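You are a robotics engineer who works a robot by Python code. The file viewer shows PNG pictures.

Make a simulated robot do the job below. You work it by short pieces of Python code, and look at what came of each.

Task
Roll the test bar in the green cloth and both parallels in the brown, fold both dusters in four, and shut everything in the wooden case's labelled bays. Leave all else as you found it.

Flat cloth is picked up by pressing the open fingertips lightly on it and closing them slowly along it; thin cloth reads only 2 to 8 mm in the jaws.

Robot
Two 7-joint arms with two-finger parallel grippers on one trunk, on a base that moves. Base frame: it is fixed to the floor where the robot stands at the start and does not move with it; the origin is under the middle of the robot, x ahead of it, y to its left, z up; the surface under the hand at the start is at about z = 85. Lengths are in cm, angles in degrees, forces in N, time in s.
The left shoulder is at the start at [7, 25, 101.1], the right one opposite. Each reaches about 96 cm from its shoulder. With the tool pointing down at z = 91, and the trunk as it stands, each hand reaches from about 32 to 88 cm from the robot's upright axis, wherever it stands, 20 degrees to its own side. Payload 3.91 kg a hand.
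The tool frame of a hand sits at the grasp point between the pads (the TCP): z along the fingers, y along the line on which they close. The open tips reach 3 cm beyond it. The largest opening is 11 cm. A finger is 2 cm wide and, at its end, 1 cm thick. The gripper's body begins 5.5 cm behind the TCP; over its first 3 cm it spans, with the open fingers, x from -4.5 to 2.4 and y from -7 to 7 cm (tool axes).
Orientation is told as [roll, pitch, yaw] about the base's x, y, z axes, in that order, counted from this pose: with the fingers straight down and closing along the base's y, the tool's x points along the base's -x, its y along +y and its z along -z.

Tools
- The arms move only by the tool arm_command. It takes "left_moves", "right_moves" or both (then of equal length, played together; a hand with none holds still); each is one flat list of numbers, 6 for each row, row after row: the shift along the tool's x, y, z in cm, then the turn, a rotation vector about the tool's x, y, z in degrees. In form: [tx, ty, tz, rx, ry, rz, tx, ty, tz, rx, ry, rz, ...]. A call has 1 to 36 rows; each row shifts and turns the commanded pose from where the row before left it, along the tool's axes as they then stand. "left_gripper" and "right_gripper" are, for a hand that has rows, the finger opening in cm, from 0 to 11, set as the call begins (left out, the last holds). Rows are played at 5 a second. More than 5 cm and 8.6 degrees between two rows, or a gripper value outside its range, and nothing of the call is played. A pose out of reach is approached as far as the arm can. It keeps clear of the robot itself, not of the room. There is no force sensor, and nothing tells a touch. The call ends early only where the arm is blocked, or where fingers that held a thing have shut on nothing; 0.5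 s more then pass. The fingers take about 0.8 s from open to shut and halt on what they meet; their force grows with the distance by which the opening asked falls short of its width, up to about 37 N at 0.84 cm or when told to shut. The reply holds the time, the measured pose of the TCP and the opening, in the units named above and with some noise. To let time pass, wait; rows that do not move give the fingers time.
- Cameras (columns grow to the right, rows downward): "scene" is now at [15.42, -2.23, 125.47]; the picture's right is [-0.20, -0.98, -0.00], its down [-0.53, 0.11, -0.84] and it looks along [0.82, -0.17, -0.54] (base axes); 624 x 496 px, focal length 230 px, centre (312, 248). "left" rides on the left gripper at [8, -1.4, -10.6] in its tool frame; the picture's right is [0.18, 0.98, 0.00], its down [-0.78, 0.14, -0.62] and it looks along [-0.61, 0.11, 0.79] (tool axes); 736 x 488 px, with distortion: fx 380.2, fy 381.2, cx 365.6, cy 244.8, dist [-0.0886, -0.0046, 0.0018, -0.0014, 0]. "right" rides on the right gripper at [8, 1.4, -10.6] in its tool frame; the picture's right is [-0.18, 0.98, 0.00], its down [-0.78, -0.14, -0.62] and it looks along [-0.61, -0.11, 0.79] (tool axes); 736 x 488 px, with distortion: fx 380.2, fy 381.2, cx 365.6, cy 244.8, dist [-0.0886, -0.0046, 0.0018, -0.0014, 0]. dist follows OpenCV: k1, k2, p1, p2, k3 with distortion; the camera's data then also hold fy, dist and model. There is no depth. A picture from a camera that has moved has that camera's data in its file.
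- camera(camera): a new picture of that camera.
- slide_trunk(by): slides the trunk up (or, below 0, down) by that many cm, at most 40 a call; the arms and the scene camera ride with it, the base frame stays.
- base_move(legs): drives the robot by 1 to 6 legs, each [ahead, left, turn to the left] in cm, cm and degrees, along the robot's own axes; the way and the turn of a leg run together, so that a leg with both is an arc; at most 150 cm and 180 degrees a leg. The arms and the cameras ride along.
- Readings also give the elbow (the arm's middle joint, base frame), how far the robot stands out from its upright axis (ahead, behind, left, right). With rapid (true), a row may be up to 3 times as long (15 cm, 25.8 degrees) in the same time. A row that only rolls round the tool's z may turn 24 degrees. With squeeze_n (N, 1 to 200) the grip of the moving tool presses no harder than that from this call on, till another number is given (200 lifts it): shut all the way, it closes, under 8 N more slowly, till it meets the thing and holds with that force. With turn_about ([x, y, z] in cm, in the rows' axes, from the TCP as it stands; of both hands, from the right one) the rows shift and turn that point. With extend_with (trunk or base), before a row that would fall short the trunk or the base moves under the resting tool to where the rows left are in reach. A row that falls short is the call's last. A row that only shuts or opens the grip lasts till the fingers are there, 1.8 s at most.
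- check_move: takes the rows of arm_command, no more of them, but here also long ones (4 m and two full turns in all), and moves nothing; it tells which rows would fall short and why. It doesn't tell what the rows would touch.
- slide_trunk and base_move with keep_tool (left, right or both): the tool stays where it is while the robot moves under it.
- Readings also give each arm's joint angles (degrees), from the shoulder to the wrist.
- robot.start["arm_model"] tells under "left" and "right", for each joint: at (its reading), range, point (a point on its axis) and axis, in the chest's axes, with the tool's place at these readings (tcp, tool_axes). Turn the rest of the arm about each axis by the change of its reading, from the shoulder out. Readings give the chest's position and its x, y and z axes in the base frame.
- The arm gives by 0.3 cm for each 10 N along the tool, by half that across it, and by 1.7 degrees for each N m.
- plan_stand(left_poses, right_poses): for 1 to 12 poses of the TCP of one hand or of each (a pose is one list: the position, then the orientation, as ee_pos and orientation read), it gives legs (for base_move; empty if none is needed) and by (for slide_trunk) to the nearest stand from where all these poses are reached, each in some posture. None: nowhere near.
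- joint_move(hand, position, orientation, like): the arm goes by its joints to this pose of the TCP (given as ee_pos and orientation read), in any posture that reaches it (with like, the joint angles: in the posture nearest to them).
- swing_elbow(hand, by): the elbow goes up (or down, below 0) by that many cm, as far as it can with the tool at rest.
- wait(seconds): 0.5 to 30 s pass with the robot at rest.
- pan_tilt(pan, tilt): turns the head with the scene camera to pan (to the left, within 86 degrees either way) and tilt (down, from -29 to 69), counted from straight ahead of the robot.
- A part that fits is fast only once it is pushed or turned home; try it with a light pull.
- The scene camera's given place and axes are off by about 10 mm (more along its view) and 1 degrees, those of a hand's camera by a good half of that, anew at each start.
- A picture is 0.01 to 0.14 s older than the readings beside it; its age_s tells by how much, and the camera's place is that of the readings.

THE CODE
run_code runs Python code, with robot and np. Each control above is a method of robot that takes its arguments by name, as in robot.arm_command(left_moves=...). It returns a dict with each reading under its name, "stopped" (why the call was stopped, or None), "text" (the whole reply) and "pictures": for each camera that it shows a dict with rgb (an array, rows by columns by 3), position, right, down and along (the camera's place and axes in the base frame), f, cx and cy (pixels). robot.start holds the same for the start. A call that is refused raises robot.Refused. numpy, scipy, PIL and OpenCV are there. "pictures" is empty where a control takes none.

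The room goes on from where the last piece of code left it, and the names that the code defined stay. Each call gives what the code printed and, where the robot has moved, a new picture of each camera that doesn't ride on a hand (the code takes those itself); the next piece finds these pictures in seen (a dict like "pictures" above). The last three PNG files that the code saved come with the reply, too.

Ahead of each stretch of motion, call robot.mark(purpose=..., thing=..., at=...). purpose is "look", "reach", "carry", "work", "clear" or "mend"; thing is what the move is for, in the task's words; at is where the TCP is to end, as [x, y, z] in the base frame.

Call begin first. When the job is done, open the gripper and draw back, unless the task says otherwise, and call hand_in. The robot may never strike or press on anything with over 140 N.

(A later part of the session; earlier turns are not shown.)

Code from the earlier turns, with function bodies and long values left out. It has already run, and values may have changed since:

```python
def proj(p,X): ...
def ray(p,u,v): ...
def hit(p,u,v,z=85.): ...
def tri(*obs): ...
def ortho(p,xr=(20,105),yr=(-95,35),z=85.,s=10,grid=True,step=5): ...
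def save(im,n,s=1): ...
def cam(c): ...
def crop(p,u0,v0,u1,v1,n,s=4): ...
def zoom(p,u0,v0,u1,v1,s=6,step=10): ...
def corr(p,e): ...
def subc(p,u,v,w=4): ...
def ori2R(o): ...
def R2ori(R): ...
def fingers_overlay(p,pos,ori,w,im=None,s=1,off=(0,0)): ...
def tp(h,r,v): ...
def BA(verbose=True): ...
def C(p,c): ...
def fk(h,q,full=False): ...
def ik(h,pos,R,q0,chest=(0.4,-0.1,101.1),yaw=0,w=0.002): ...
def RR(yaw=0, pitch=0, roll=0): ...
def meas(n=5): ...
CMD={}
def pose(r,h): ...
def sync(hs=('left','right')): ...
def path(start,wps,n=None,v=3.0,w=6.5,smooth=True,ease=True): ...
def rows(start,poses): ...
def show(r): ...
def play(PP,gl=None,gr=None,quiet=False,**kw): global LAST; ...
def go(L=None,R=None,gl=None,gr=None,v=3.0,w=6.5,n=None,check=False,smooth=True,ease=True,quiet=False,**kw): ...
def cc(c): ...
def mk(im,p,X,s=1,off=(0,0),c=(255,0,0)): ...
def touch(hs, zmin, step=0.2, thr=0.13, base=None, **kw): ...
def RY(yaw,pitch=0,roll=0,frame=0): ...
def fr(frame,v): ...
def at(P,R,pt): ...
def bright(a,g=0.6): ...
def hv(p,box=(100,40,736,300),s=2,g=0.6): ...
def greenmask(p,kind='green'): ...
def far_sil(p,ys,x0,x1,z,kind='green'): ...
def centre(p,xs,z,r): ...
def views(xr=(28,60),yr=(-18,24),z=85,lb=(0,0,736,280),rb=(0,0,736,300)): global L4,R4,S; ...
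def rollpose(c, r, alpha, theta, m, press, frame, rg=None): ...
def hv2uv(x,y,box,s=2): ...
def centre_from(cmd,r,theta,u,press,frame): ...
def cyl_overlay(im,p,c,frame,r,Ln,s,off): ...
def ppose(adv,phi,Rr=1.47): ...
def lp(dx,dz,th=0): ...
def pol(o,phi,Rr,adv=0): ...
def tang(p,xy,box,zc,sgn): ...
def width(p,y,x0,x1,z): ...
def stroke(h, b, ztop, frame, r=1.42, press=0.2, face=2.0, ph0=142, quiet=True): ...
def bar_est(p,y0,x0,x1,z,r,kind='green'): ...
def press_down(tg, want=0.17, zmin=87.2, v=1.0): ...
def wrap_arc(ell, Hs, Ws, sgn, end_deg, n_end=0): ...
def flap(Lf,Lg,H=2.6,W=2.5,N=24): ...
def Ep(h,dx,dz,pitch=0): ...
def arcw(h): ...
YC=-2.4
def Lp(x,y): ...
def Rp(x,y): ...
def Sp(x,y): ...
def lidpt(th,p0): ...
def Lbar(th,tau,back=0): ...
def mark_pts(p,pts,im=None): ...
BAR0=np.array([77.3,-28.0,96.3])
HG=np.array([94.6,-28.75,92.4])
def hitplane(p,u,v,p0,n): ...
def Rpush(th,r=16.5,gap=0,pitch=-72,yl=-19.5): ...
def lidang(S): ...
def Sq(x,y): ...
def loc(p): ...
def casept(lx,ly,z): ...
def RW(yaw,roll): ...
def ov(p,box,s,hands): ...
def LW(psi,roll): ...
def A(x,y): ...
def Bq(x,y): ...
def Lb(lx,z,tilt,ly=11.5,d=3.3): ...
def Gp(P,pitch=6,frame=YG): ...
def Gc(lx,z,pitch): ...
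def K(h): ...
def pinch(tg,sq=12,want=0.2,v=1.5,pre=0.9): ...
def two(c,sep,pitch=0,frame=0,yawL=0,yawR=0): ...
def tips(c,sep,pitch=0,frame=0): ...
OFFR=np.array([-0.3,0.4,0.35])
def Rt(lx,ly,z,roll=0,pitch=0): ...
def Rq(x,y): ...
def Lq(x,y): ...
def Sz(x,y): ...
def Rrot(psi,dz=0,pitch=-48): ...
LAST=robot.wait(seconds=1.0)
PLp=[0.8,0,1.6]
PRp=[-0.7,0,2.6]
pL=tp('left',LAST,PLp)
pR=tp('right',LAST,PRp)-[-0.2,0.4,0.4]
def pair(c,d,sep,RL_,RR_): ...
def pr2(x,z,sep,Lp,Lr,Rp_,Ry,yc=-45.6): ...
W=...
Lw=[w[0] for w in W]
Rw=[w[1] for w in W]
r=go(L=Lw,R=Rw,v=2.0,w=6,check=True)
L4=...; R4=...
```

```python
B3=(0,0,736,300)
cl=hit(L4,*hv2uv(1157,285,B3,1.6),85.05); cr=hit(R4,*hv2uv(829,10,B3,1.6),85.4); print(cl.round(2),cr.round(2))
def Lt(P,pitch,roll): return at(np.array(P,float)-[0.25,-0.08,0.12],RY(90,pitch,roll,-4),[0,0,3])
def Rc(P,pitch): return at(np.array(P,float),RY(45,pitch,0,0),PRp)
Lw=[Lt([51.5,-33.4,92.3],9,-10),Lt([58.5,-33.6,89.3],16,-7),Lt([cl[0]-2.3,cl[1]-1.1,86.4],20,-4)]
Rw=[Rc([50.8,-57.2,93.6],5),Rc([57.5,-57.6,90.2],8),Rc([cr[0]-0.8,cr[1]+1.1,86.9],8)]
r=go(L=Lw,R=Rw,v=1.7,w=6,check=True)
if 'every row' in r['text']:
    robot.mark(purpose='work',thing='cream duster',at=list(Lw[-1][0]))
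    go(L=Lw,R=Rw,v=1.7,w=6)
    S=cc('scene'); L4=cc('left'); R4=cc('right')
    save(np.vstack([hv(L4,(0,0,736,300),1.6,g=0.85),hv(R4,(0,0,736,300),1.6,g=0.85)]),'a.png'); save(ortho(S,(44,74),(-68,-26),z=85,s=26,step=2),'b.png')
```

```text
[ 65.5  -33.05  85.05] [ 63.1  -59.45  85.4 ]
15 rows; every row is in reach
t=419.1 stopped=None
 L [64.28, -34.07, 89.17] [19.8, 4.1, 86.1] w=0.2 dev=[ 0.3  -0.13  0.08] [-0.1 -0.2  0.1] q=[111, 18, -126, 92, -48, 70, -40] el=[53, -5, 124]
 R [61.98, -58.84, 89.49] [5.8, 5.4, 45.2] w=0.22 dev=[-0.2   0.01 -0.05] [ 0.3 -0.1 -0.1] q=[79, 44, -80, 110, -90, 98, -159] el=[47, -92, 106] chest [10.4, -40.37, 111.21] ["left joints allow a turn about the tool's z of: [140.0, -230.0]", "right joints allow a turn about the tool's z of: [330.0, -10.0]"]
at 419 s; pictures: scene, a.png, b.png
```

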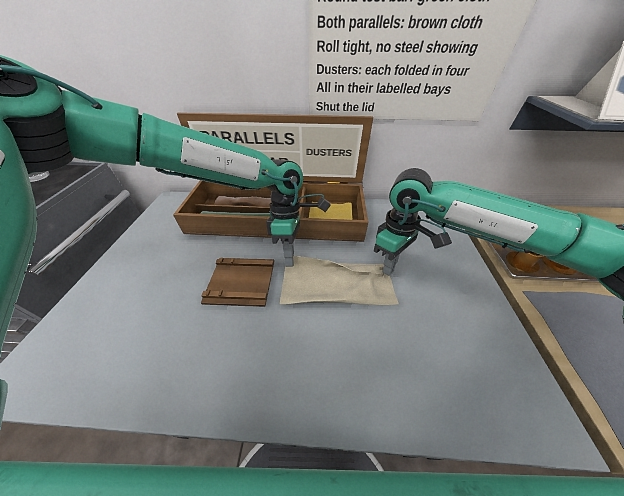

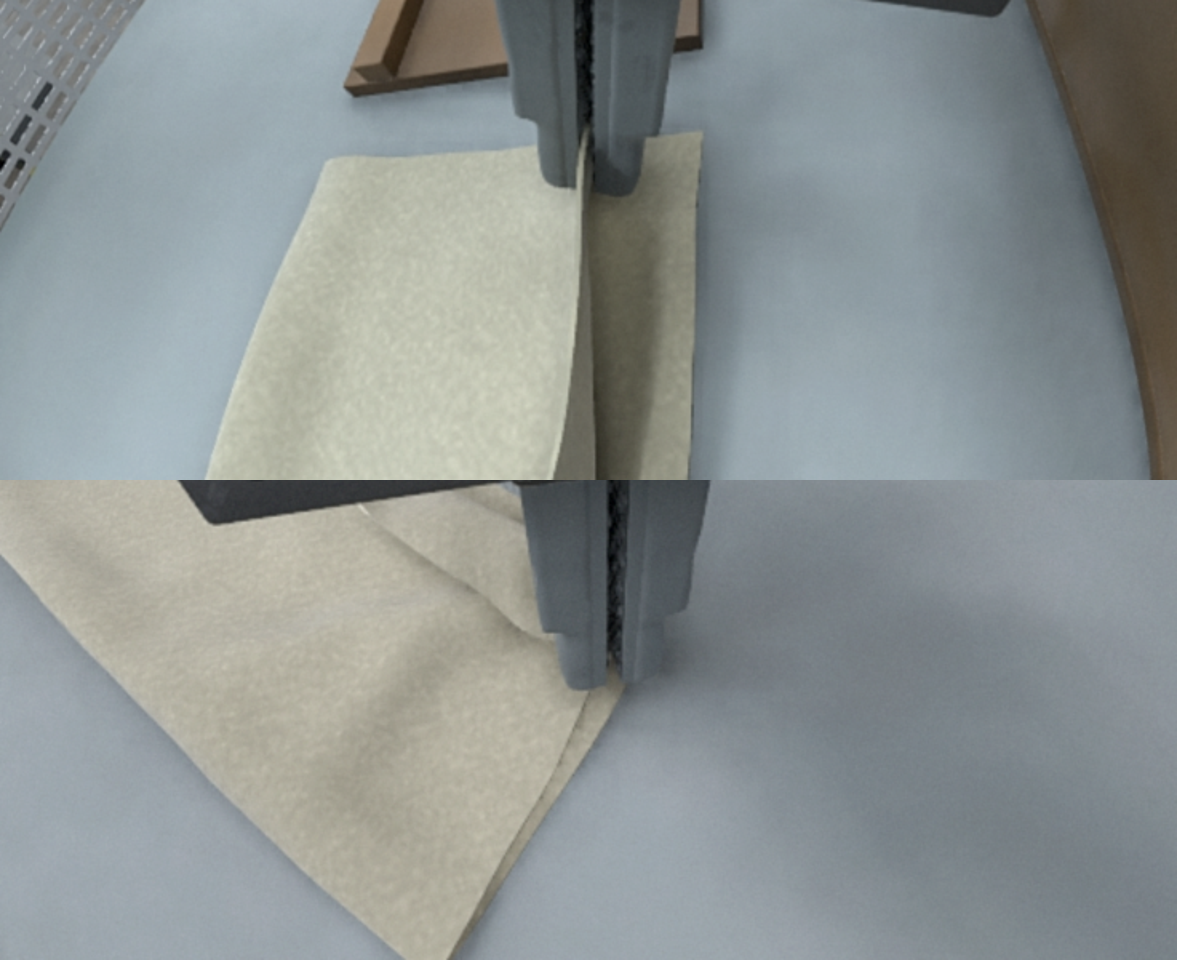

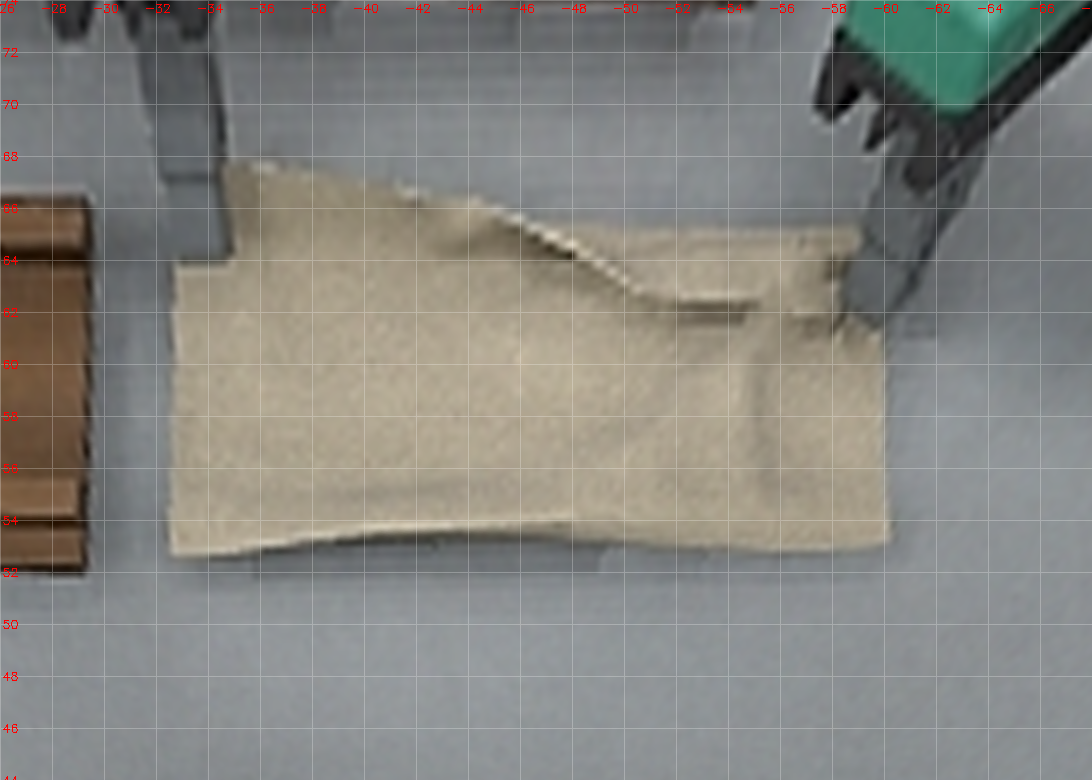

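```python
save(zoom(S,320,240,410,315,13),'a.png')
save(hv(R4,(250,100,560,300),4,g=1.0),'b.png')
save(bright(ortho(R4,(48,70),(-64,-44),z=85.6,s=36,step=2),0.9),'c.png')
```

```text
at 419 s; pictures: a.png, b.png, c.png
```

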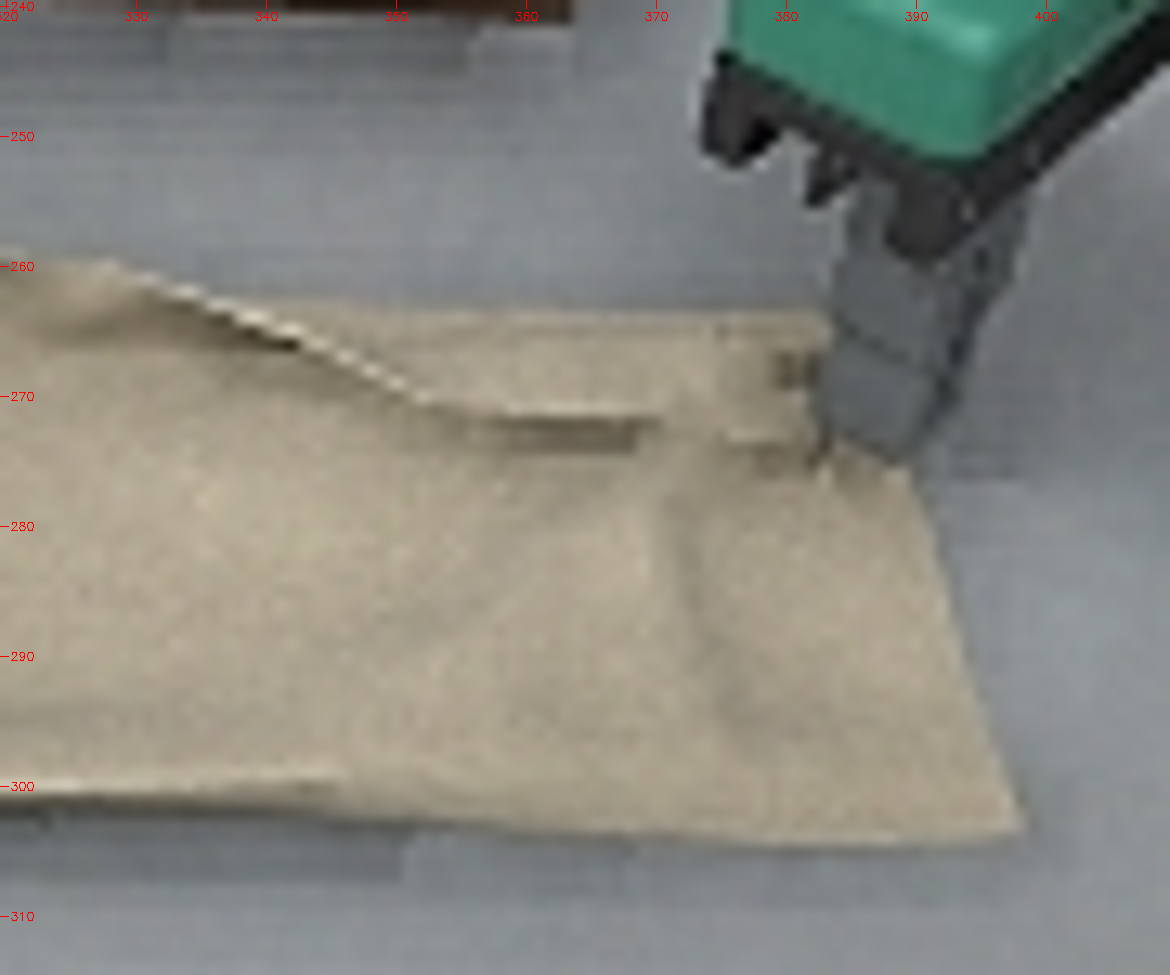

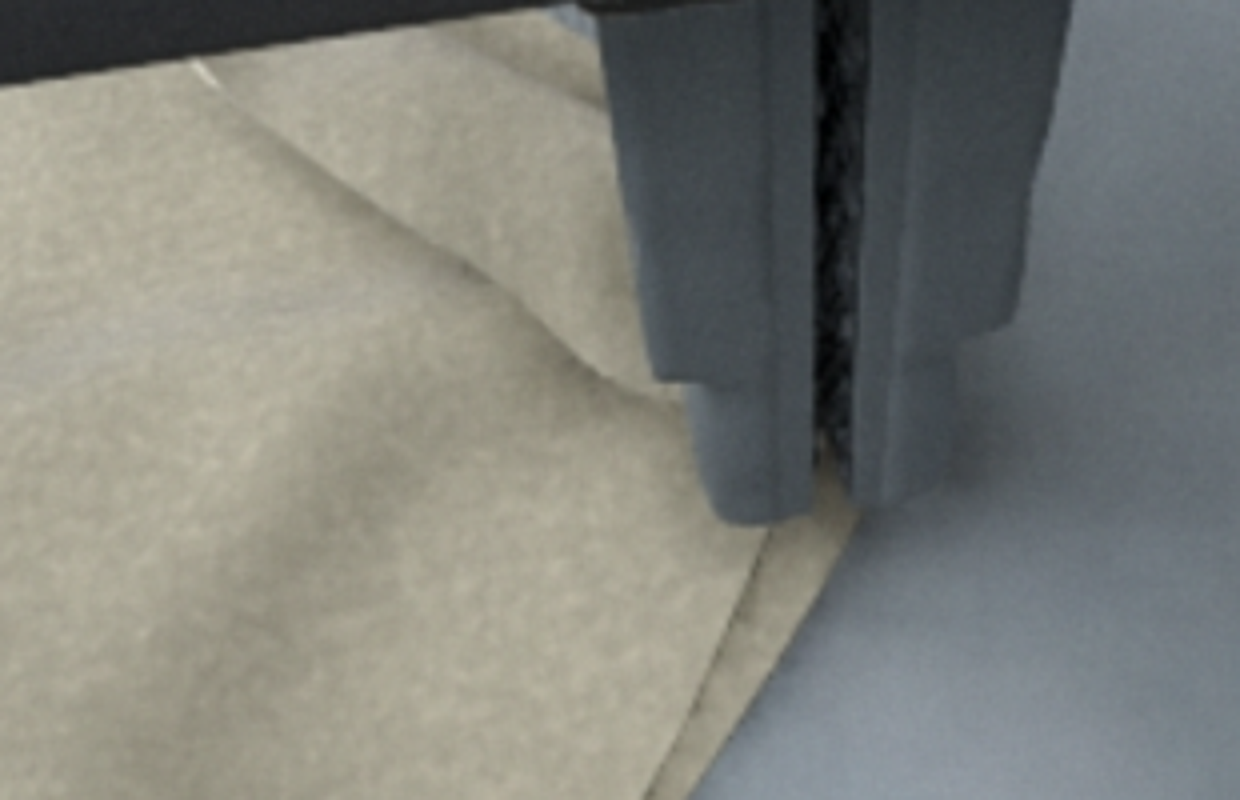

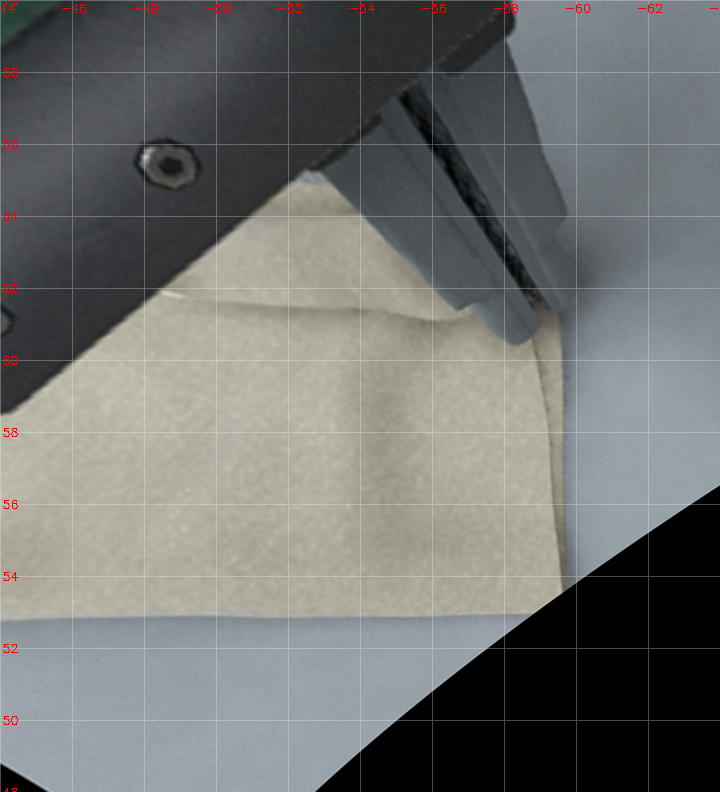

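```python
import inspect
S=robot.camera(camera='scene'); print(S['text'][:1500])
```

```text
taken
at 419 s; pictures: none, as the robot has not moved
```

```python
R4=cc('right'); L4=cc('left'); S=cc('scene')
save(np.vstack([hv(L4,(0,0,736,488),1.5),hv(R4,(0,0,736,488),1.5)]),'a.png')
save(ortho(S,(44,74),(-66,-26),z=85.2,s=25,step=2),'b.png')
save(S['rgb'],'c.png',2)
print(LAST['text'][:1500]); print(PLp,PRp)
```

```text
time: 419.1
left_ee_pos: [64.28, -34.07, 89.17]
left_orientation: [19.8, 4.1, 86.1]
left_width: 0.2
left_joint angles: [111.2, 17.6, -126.1, 92.0, -48.2, 70.1, -40.5]
left_elbow: [53.4, -4.8, 124.1]
right_ee_pos: [61.98, -58.84, 89.49]
right_orientation: [5.8, 5.4, 45.2]
right_width: 0.22
right_joint angles: [79.2, 43.6, -80.5, 109.5, -89.6, 97.5, -159.1]
right_elbow: [46.8, -91.51, 105.9]
left joints allow a turn about the tool's z of: [140.0, -230.0]
right joints allow a turn about the tool's z of: [330.0, -10.0]
trunk travel left (down, up): [-54.7, 39.3]
robot x, y, heading: [9.84, -40.25, -0.2]
stands out: [67.0, 29.0, 44.0, 59.0]
chest position: [10.4, -40.37, 111.21]
chest axes: [[1.0, -0.0009, -0.0043], [0.0009, 1.0, 0.0007], [0.0043, -0.0007, 1.0]]
head pan, tilt: [0.1, 46.0]
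[0.8, 0, 1.6] [-0.7, 0, 2.6]
at 419 s; pictures: a.png, b.png, c.png
```

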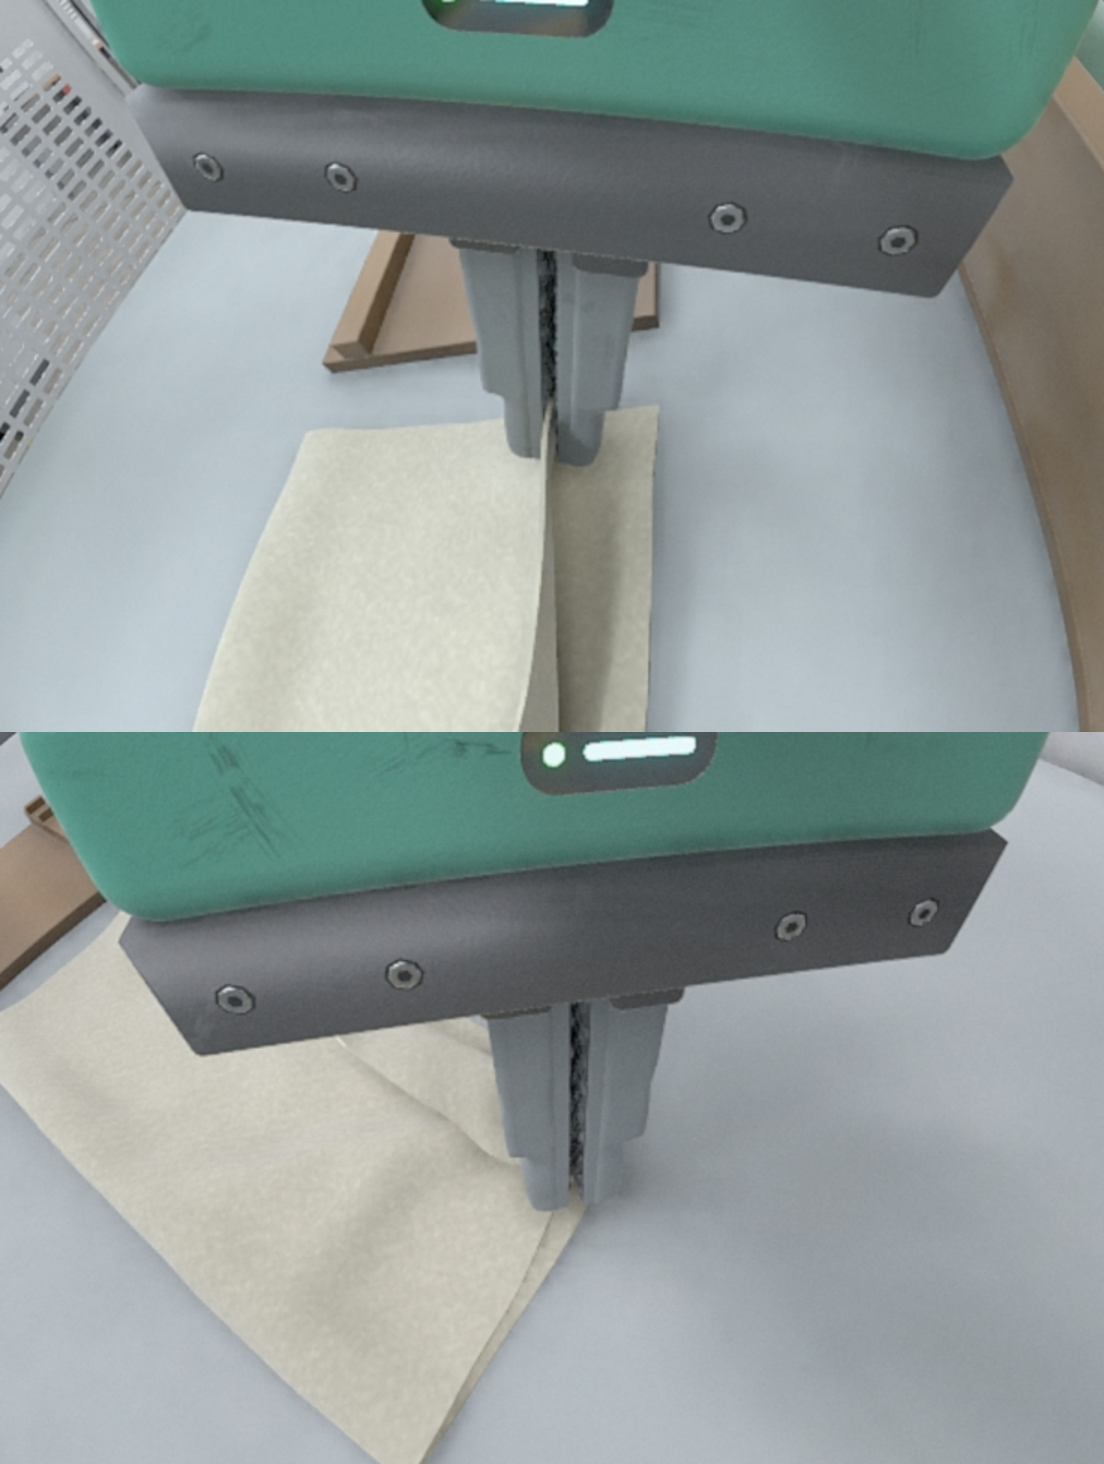

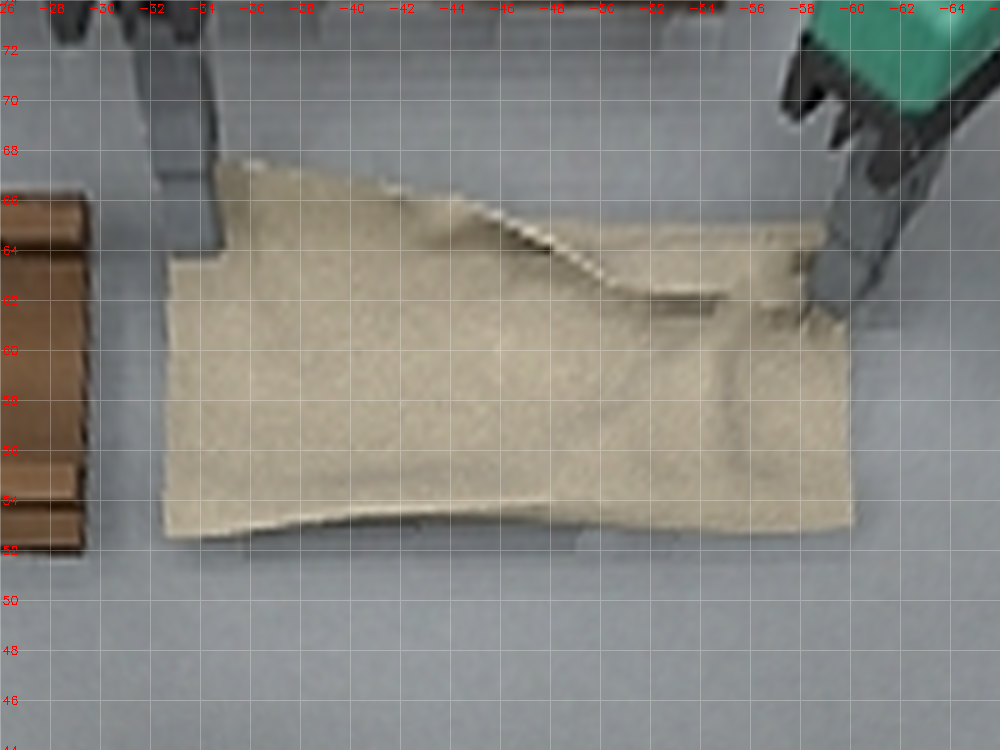

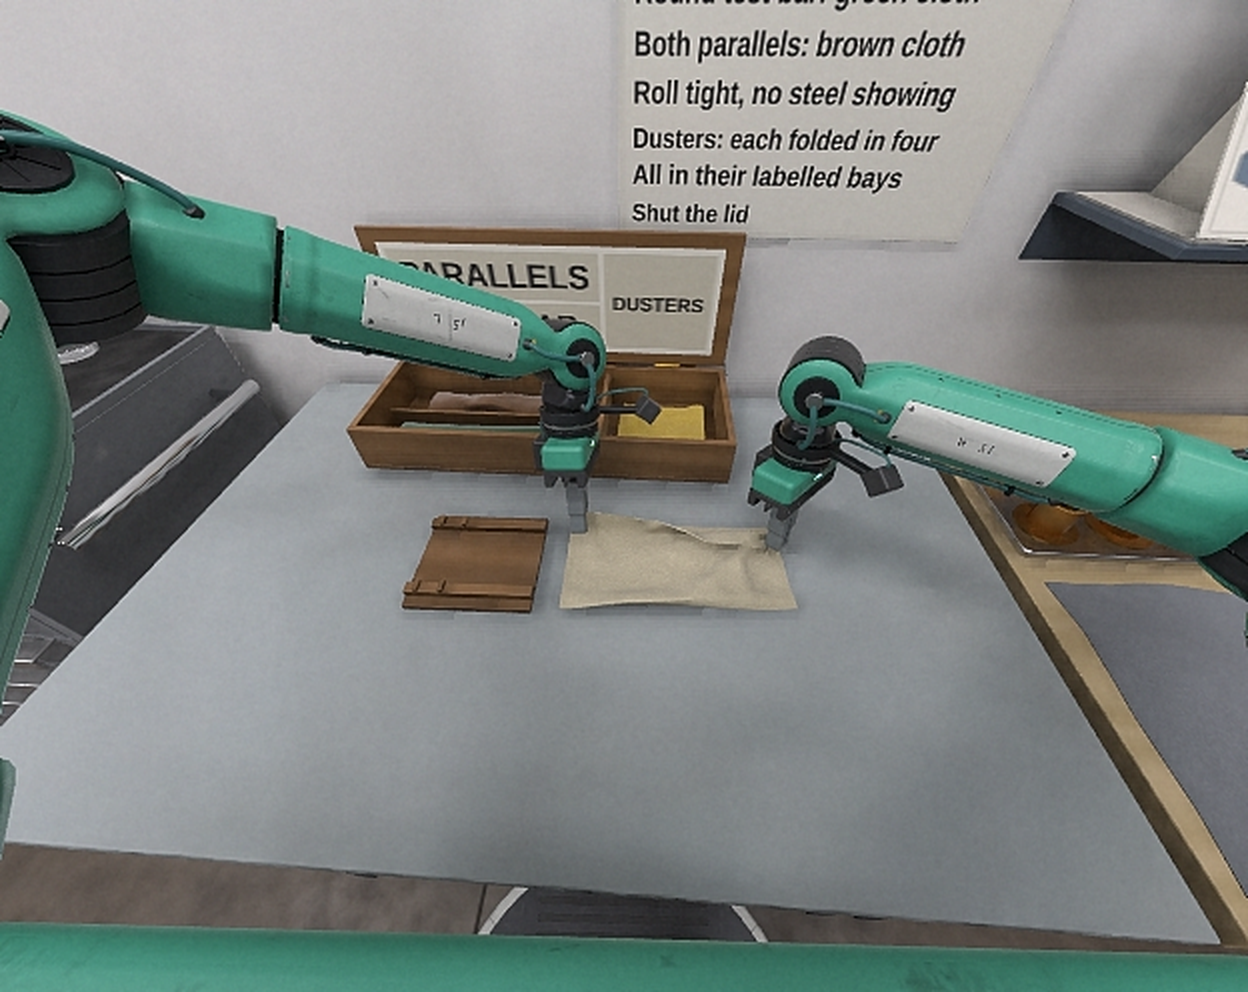

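```python
a=ortho(L4,(48,72),(-46,-28),z=85.05,s=25,step=2); b=ortho(R4,(48,72),(-64,-40),z=85.3,s=25,step=2)
save(np.hstack([a,b]),'a.png')
save(hv(R4,(250,100,560,330),4,0.9),'b.png')
# average several scene pictures
ims=[cc('scene')['rgb'].astype(float) for i in range(6)]
Sm=dict(S); Sm['rgb']=np.mean(ims,0).astype(np.uint8)
save(Sm['rgb'][240:315,270:420],'c.png',8)
```

```text
at 419 s; pictures: a.png, b.png, c.png
```

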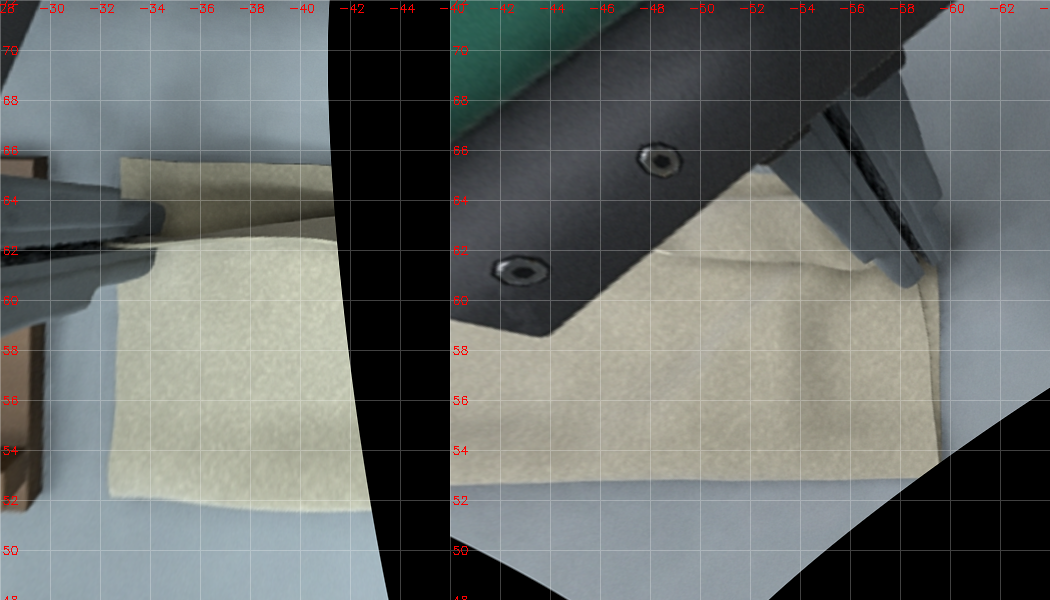

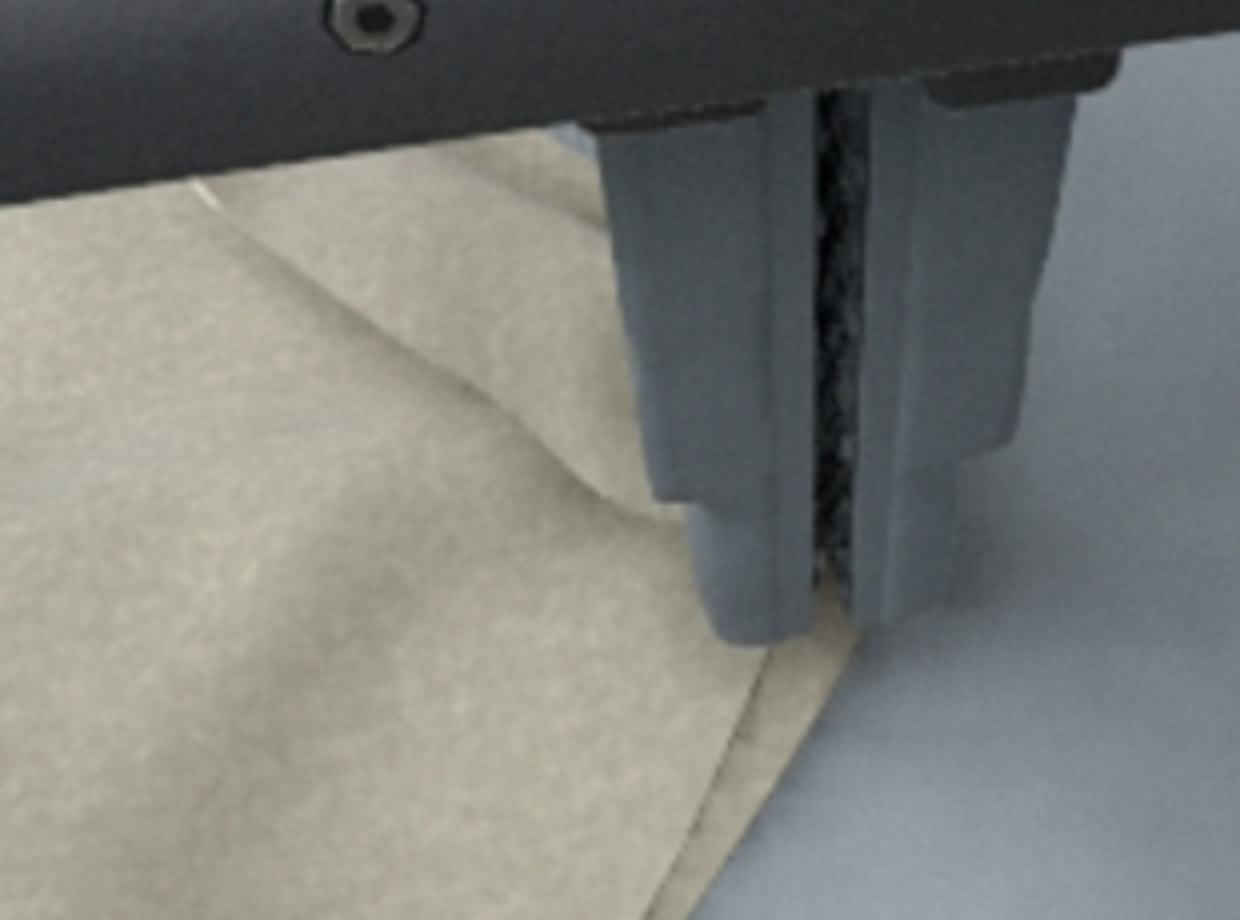

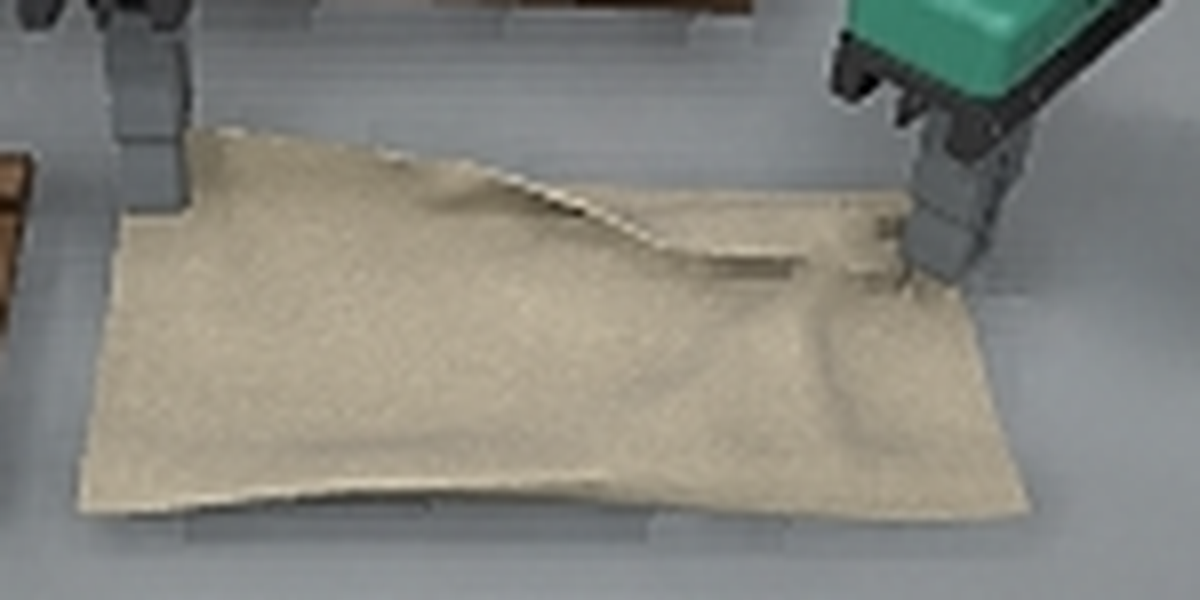

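```python
print(HG,BAR0,OFFR,YC)
print(Lbar(64,35)); print(CMD)
```

```text
[ 94.6  -28.75  92.4 ] [ 77.3 -28.   96.3] [-0.3   0.4   0.35] -2.4
(array([ 89.83129868, -28.52521703, 110.65635588]), array([[-4.18756537e-02, -8.18433509e-01,  5.73073312e-01],
       [-9.99122830e-01,  3.43025274e-02, -2.40188882e-02],
       [-5.55111512e-17, -5.73576436e-01, -8.19152044e-01]]))
{'left': (array([ 63.98336764, -33.94115794,  89.09221073]), array([[-0.06958655, -0.93573932, -0.34575951],
       [-0.99513403,  0.08934965, -0.04153185],
       [ 0.06975647,  0.341187  , -0.93740358]])), 'right': (array([ 62.1755088 , -58.8494727 ,  89.54358415]), array([[-0.70022527, -0.70022527, -0.1391731 ],
       [-0.70710678,  0.70710678,  0.        ],
       [ 0.09841024,  0.09841024, -0.99026807]]))}
at 419 s; pictures: none, as the robot has not moved
```

```python
robot.mark(purpose='clear',thing='cream duster',at=[62,-53,96])
pl,Rl=CMD['left']; pr,Rr=CMD['right']
go(L=[],R=[],gl=1.6,gr=1.2,n=1,quiet=True)
Lw=[(pl+[1.2,0,1.6],Rl),(pl+[2.6,0.2,3.6],RY(90,16,-3,-4)),(np.array([68,-31,98.]),RY(90,2,0,-3))]
Rw=[(pr+[2.2,0,0.7],Rr),(pr+[4.3,0,2.6],RY(42,6)),(np.array([62.5,-54,96.]),RY(22,0))]
r=go(L=Lw,R=Rw,check=True,v=1.6)
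if 'every row' in r['text']:
    go(L=Lw,R=Rw,v=1.6,quiet=True)
    R4=cc('right'); L4=cc('left'); S=cc('scene')
    save(np.vstack([hv(L4,(0,0,736,330),1.5),hv(R4,(0,0,736,330),1.5)]),'a.png')
    save(ortho(S,(44,74),(-66,-26),z=85.2,s=25,step=2),'b.png')
    print(LAST['left_ee_pos'],LAST['right_ee_pos'],LAST['time'])
```

```text
10 rows; every row is in reach
[68.33, -31.05, 98.06] [62.38, -53.99, 95.97] 422.5
at 422 s; pictures: scene, a.png, b.png
```

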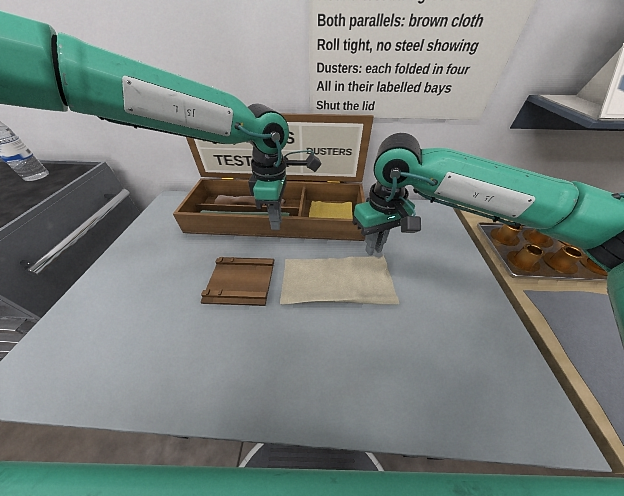

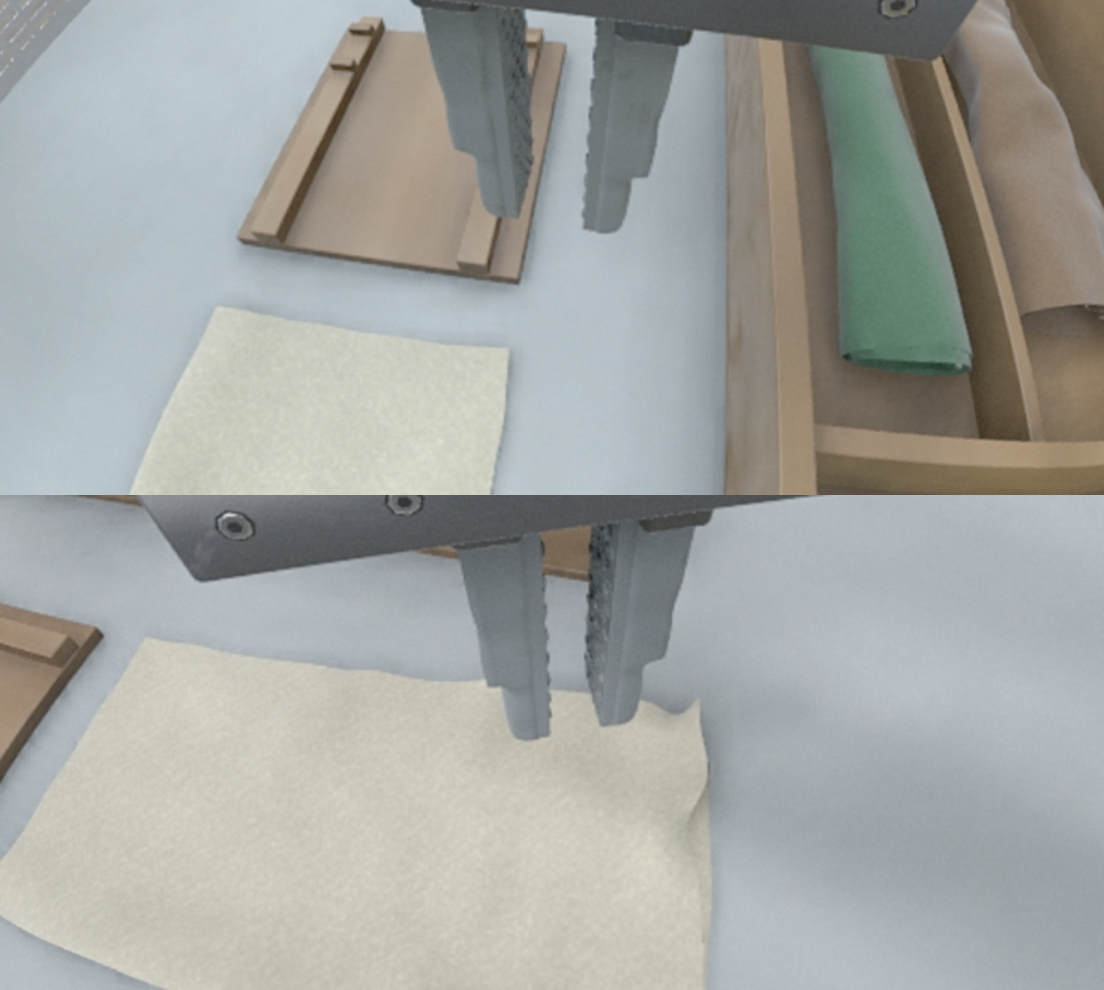

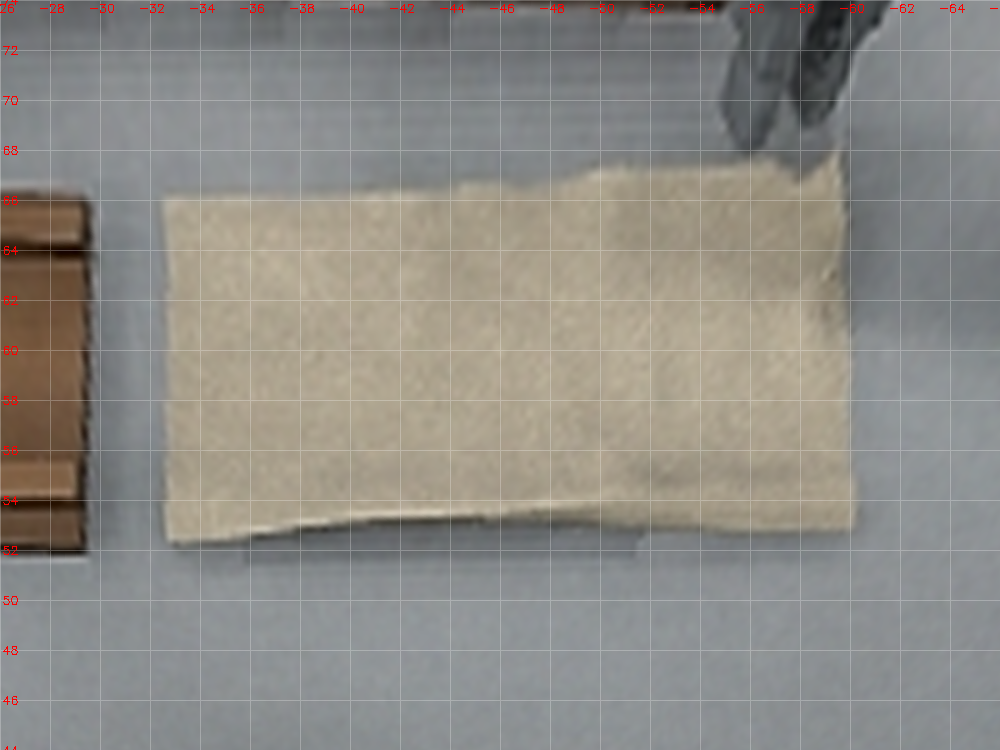

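```python
a=ortho(R4,(46,72),(-64,-28),z=85.55,s=28,step=2); save(a,'a.png')
b=ortho(L4,(46,72),(-44,-26),z=85.25,s=28,step=2); save(b,'b.png')
for nm in ('Rw',): pass
print(CMD['right'][0],LAST['right_joint angles'])
```

```text
[ 62.5 -54.   96. ] [86.3, 37.9, -78.9, 111.6, -89.4, 99.4, -128.6]
at 422 s; pictures: a.png, b.png
```

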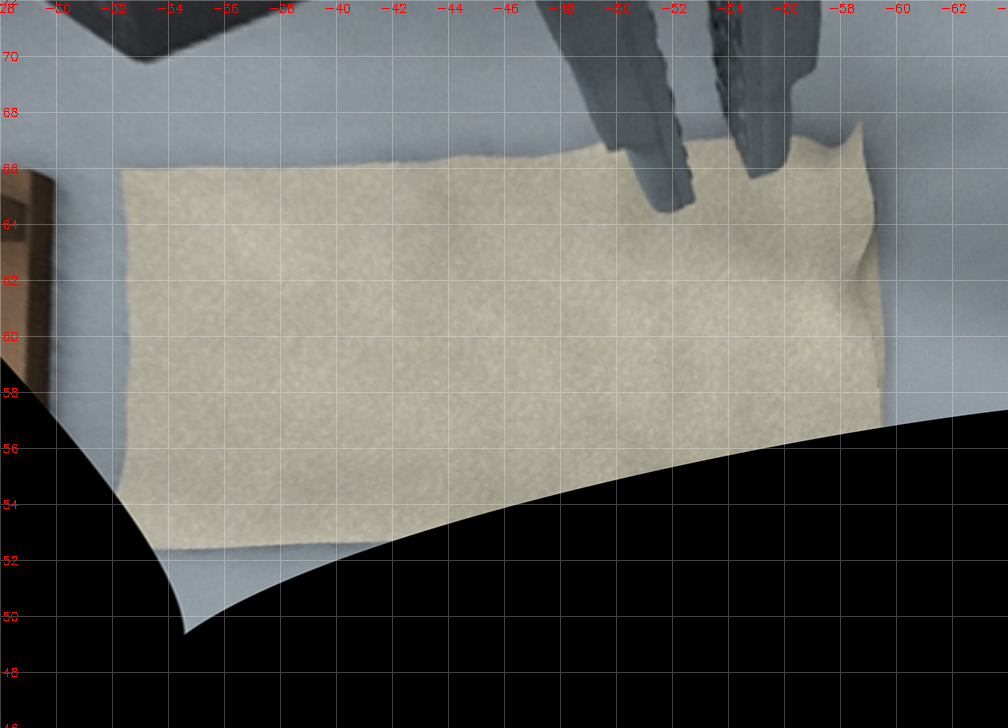

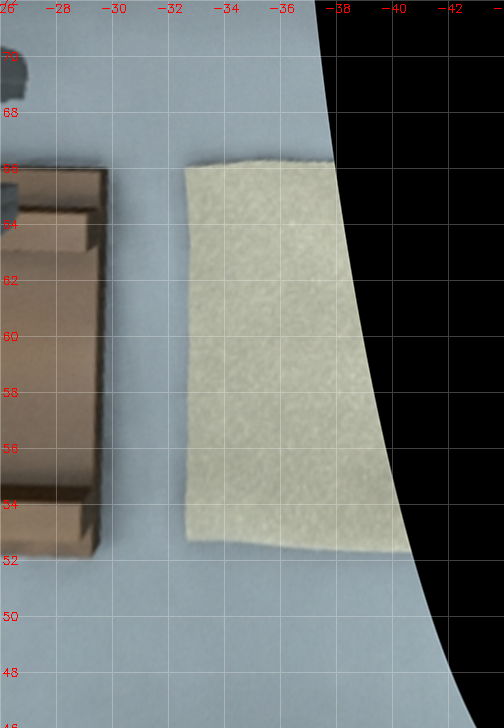

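```python
CP=np.array([59.5,-45.95,88.25]); RC=RY(1.2)
robot.mark(purpose='reach',thing='cream duster',at=list(CP))
Lw=[(np.array([70,-6,108.]),RY(90,-18,0,YC))]
Rw=[(np.array([60,-47.2,92.5]),RY(5)),(CP+[0,0,1.0],RC)]
r=go(L=Lw,R=Rw,check=True,v=3.0)
if 'every row' in r['text']:
    go(L=Lw,R=Rw,gl=2.4,gr=6.5,v=3.0,quiet=True)
    R4=cc('right'); S=cc('scene')
    save(hv(R4,(0,0,736,400),1.5),'a.png')
    save(ortho(R4,(46,72),(-64,-28),z=85.55,s=28,step=2),'b.png')
    print(LAST['left_ee_pos'],LAST['right_ee_pos'],LAST['right_width'],LAST['time'])
```

```text
11 rows; every row is in reach
[70.27, -6.06, 108.07] [59.33, -45.87, 89.26] 6.44 425.7
at 426 s; pictures: scene, a.png, b.png
```

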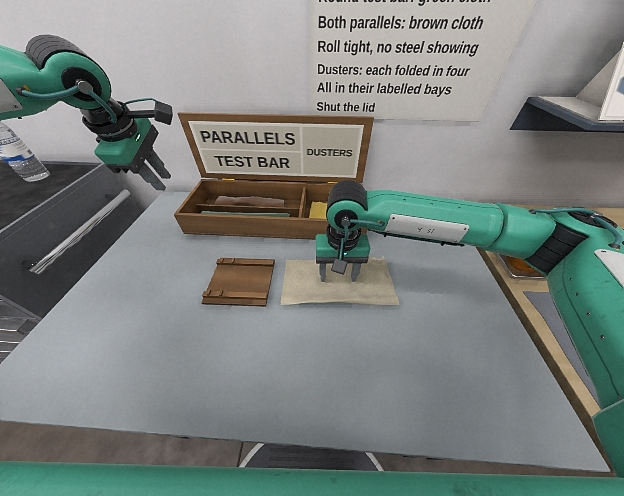

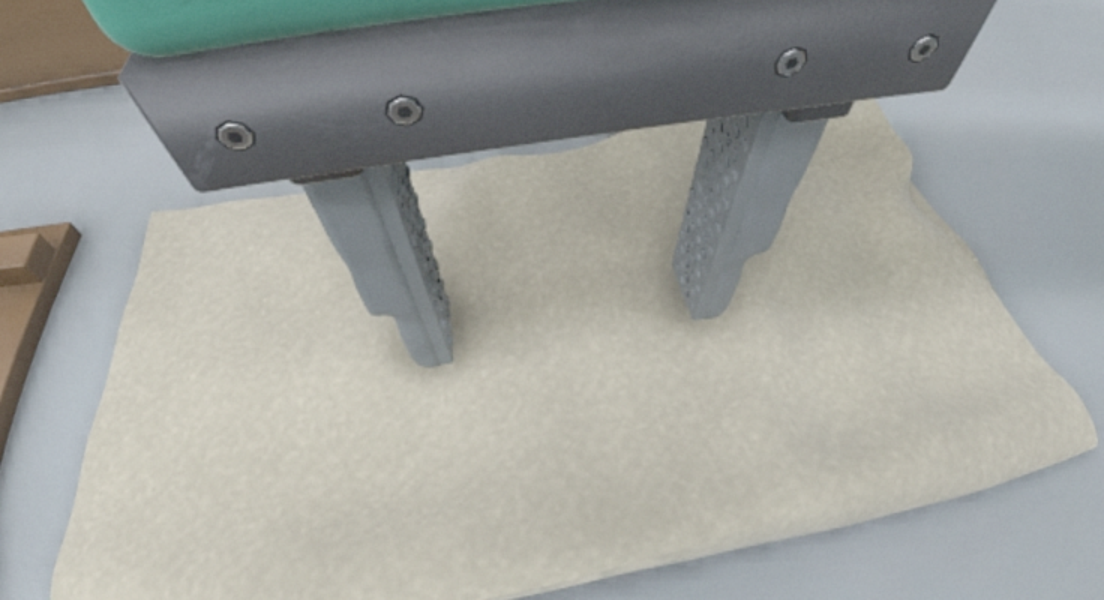

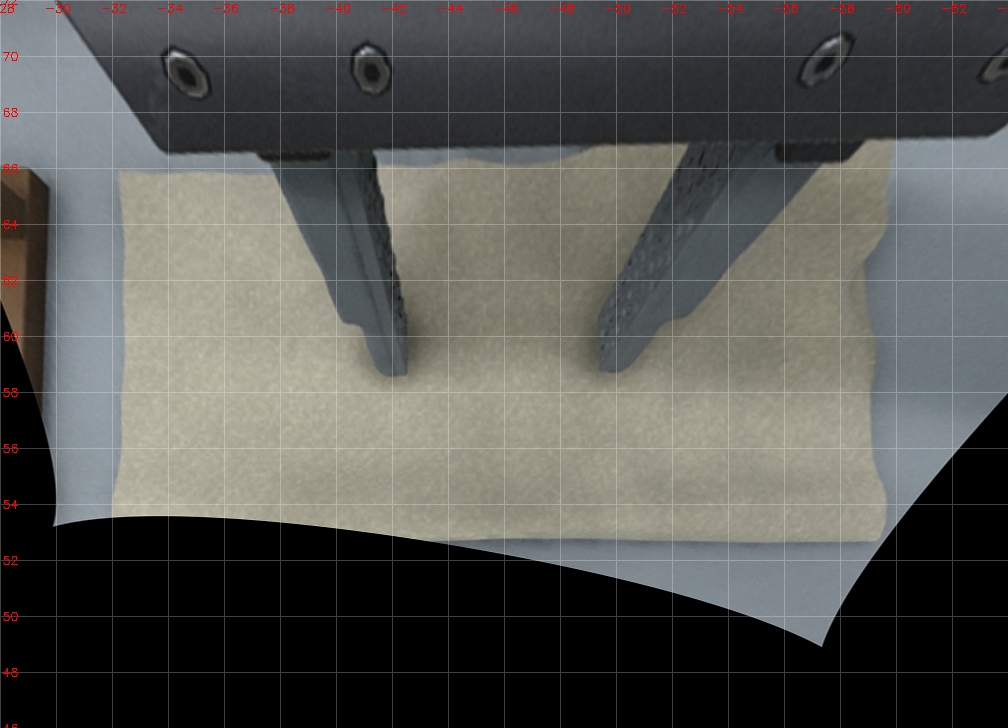

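```python
robot.mark(purpose='work',thing='cream duster',at=list(CP))
pinch({'right':(CP,RC)},sq=0,want=0.25,pre=0)
R4=cc('right'); S=cc('scene')
save(hv(R4,(0,0,736,400),1.5),'a.png')
save(ortho(S,(44,74),(-66,-26),z=85.2,s=25,step=2),'b.png')
```

```text
{'right': (np.float64(0.15), 88.41)}
{'right': (0.34, [59.3, -45.88, 88.39])}
at 432 s; pictures: scene, a.png, b.png
```

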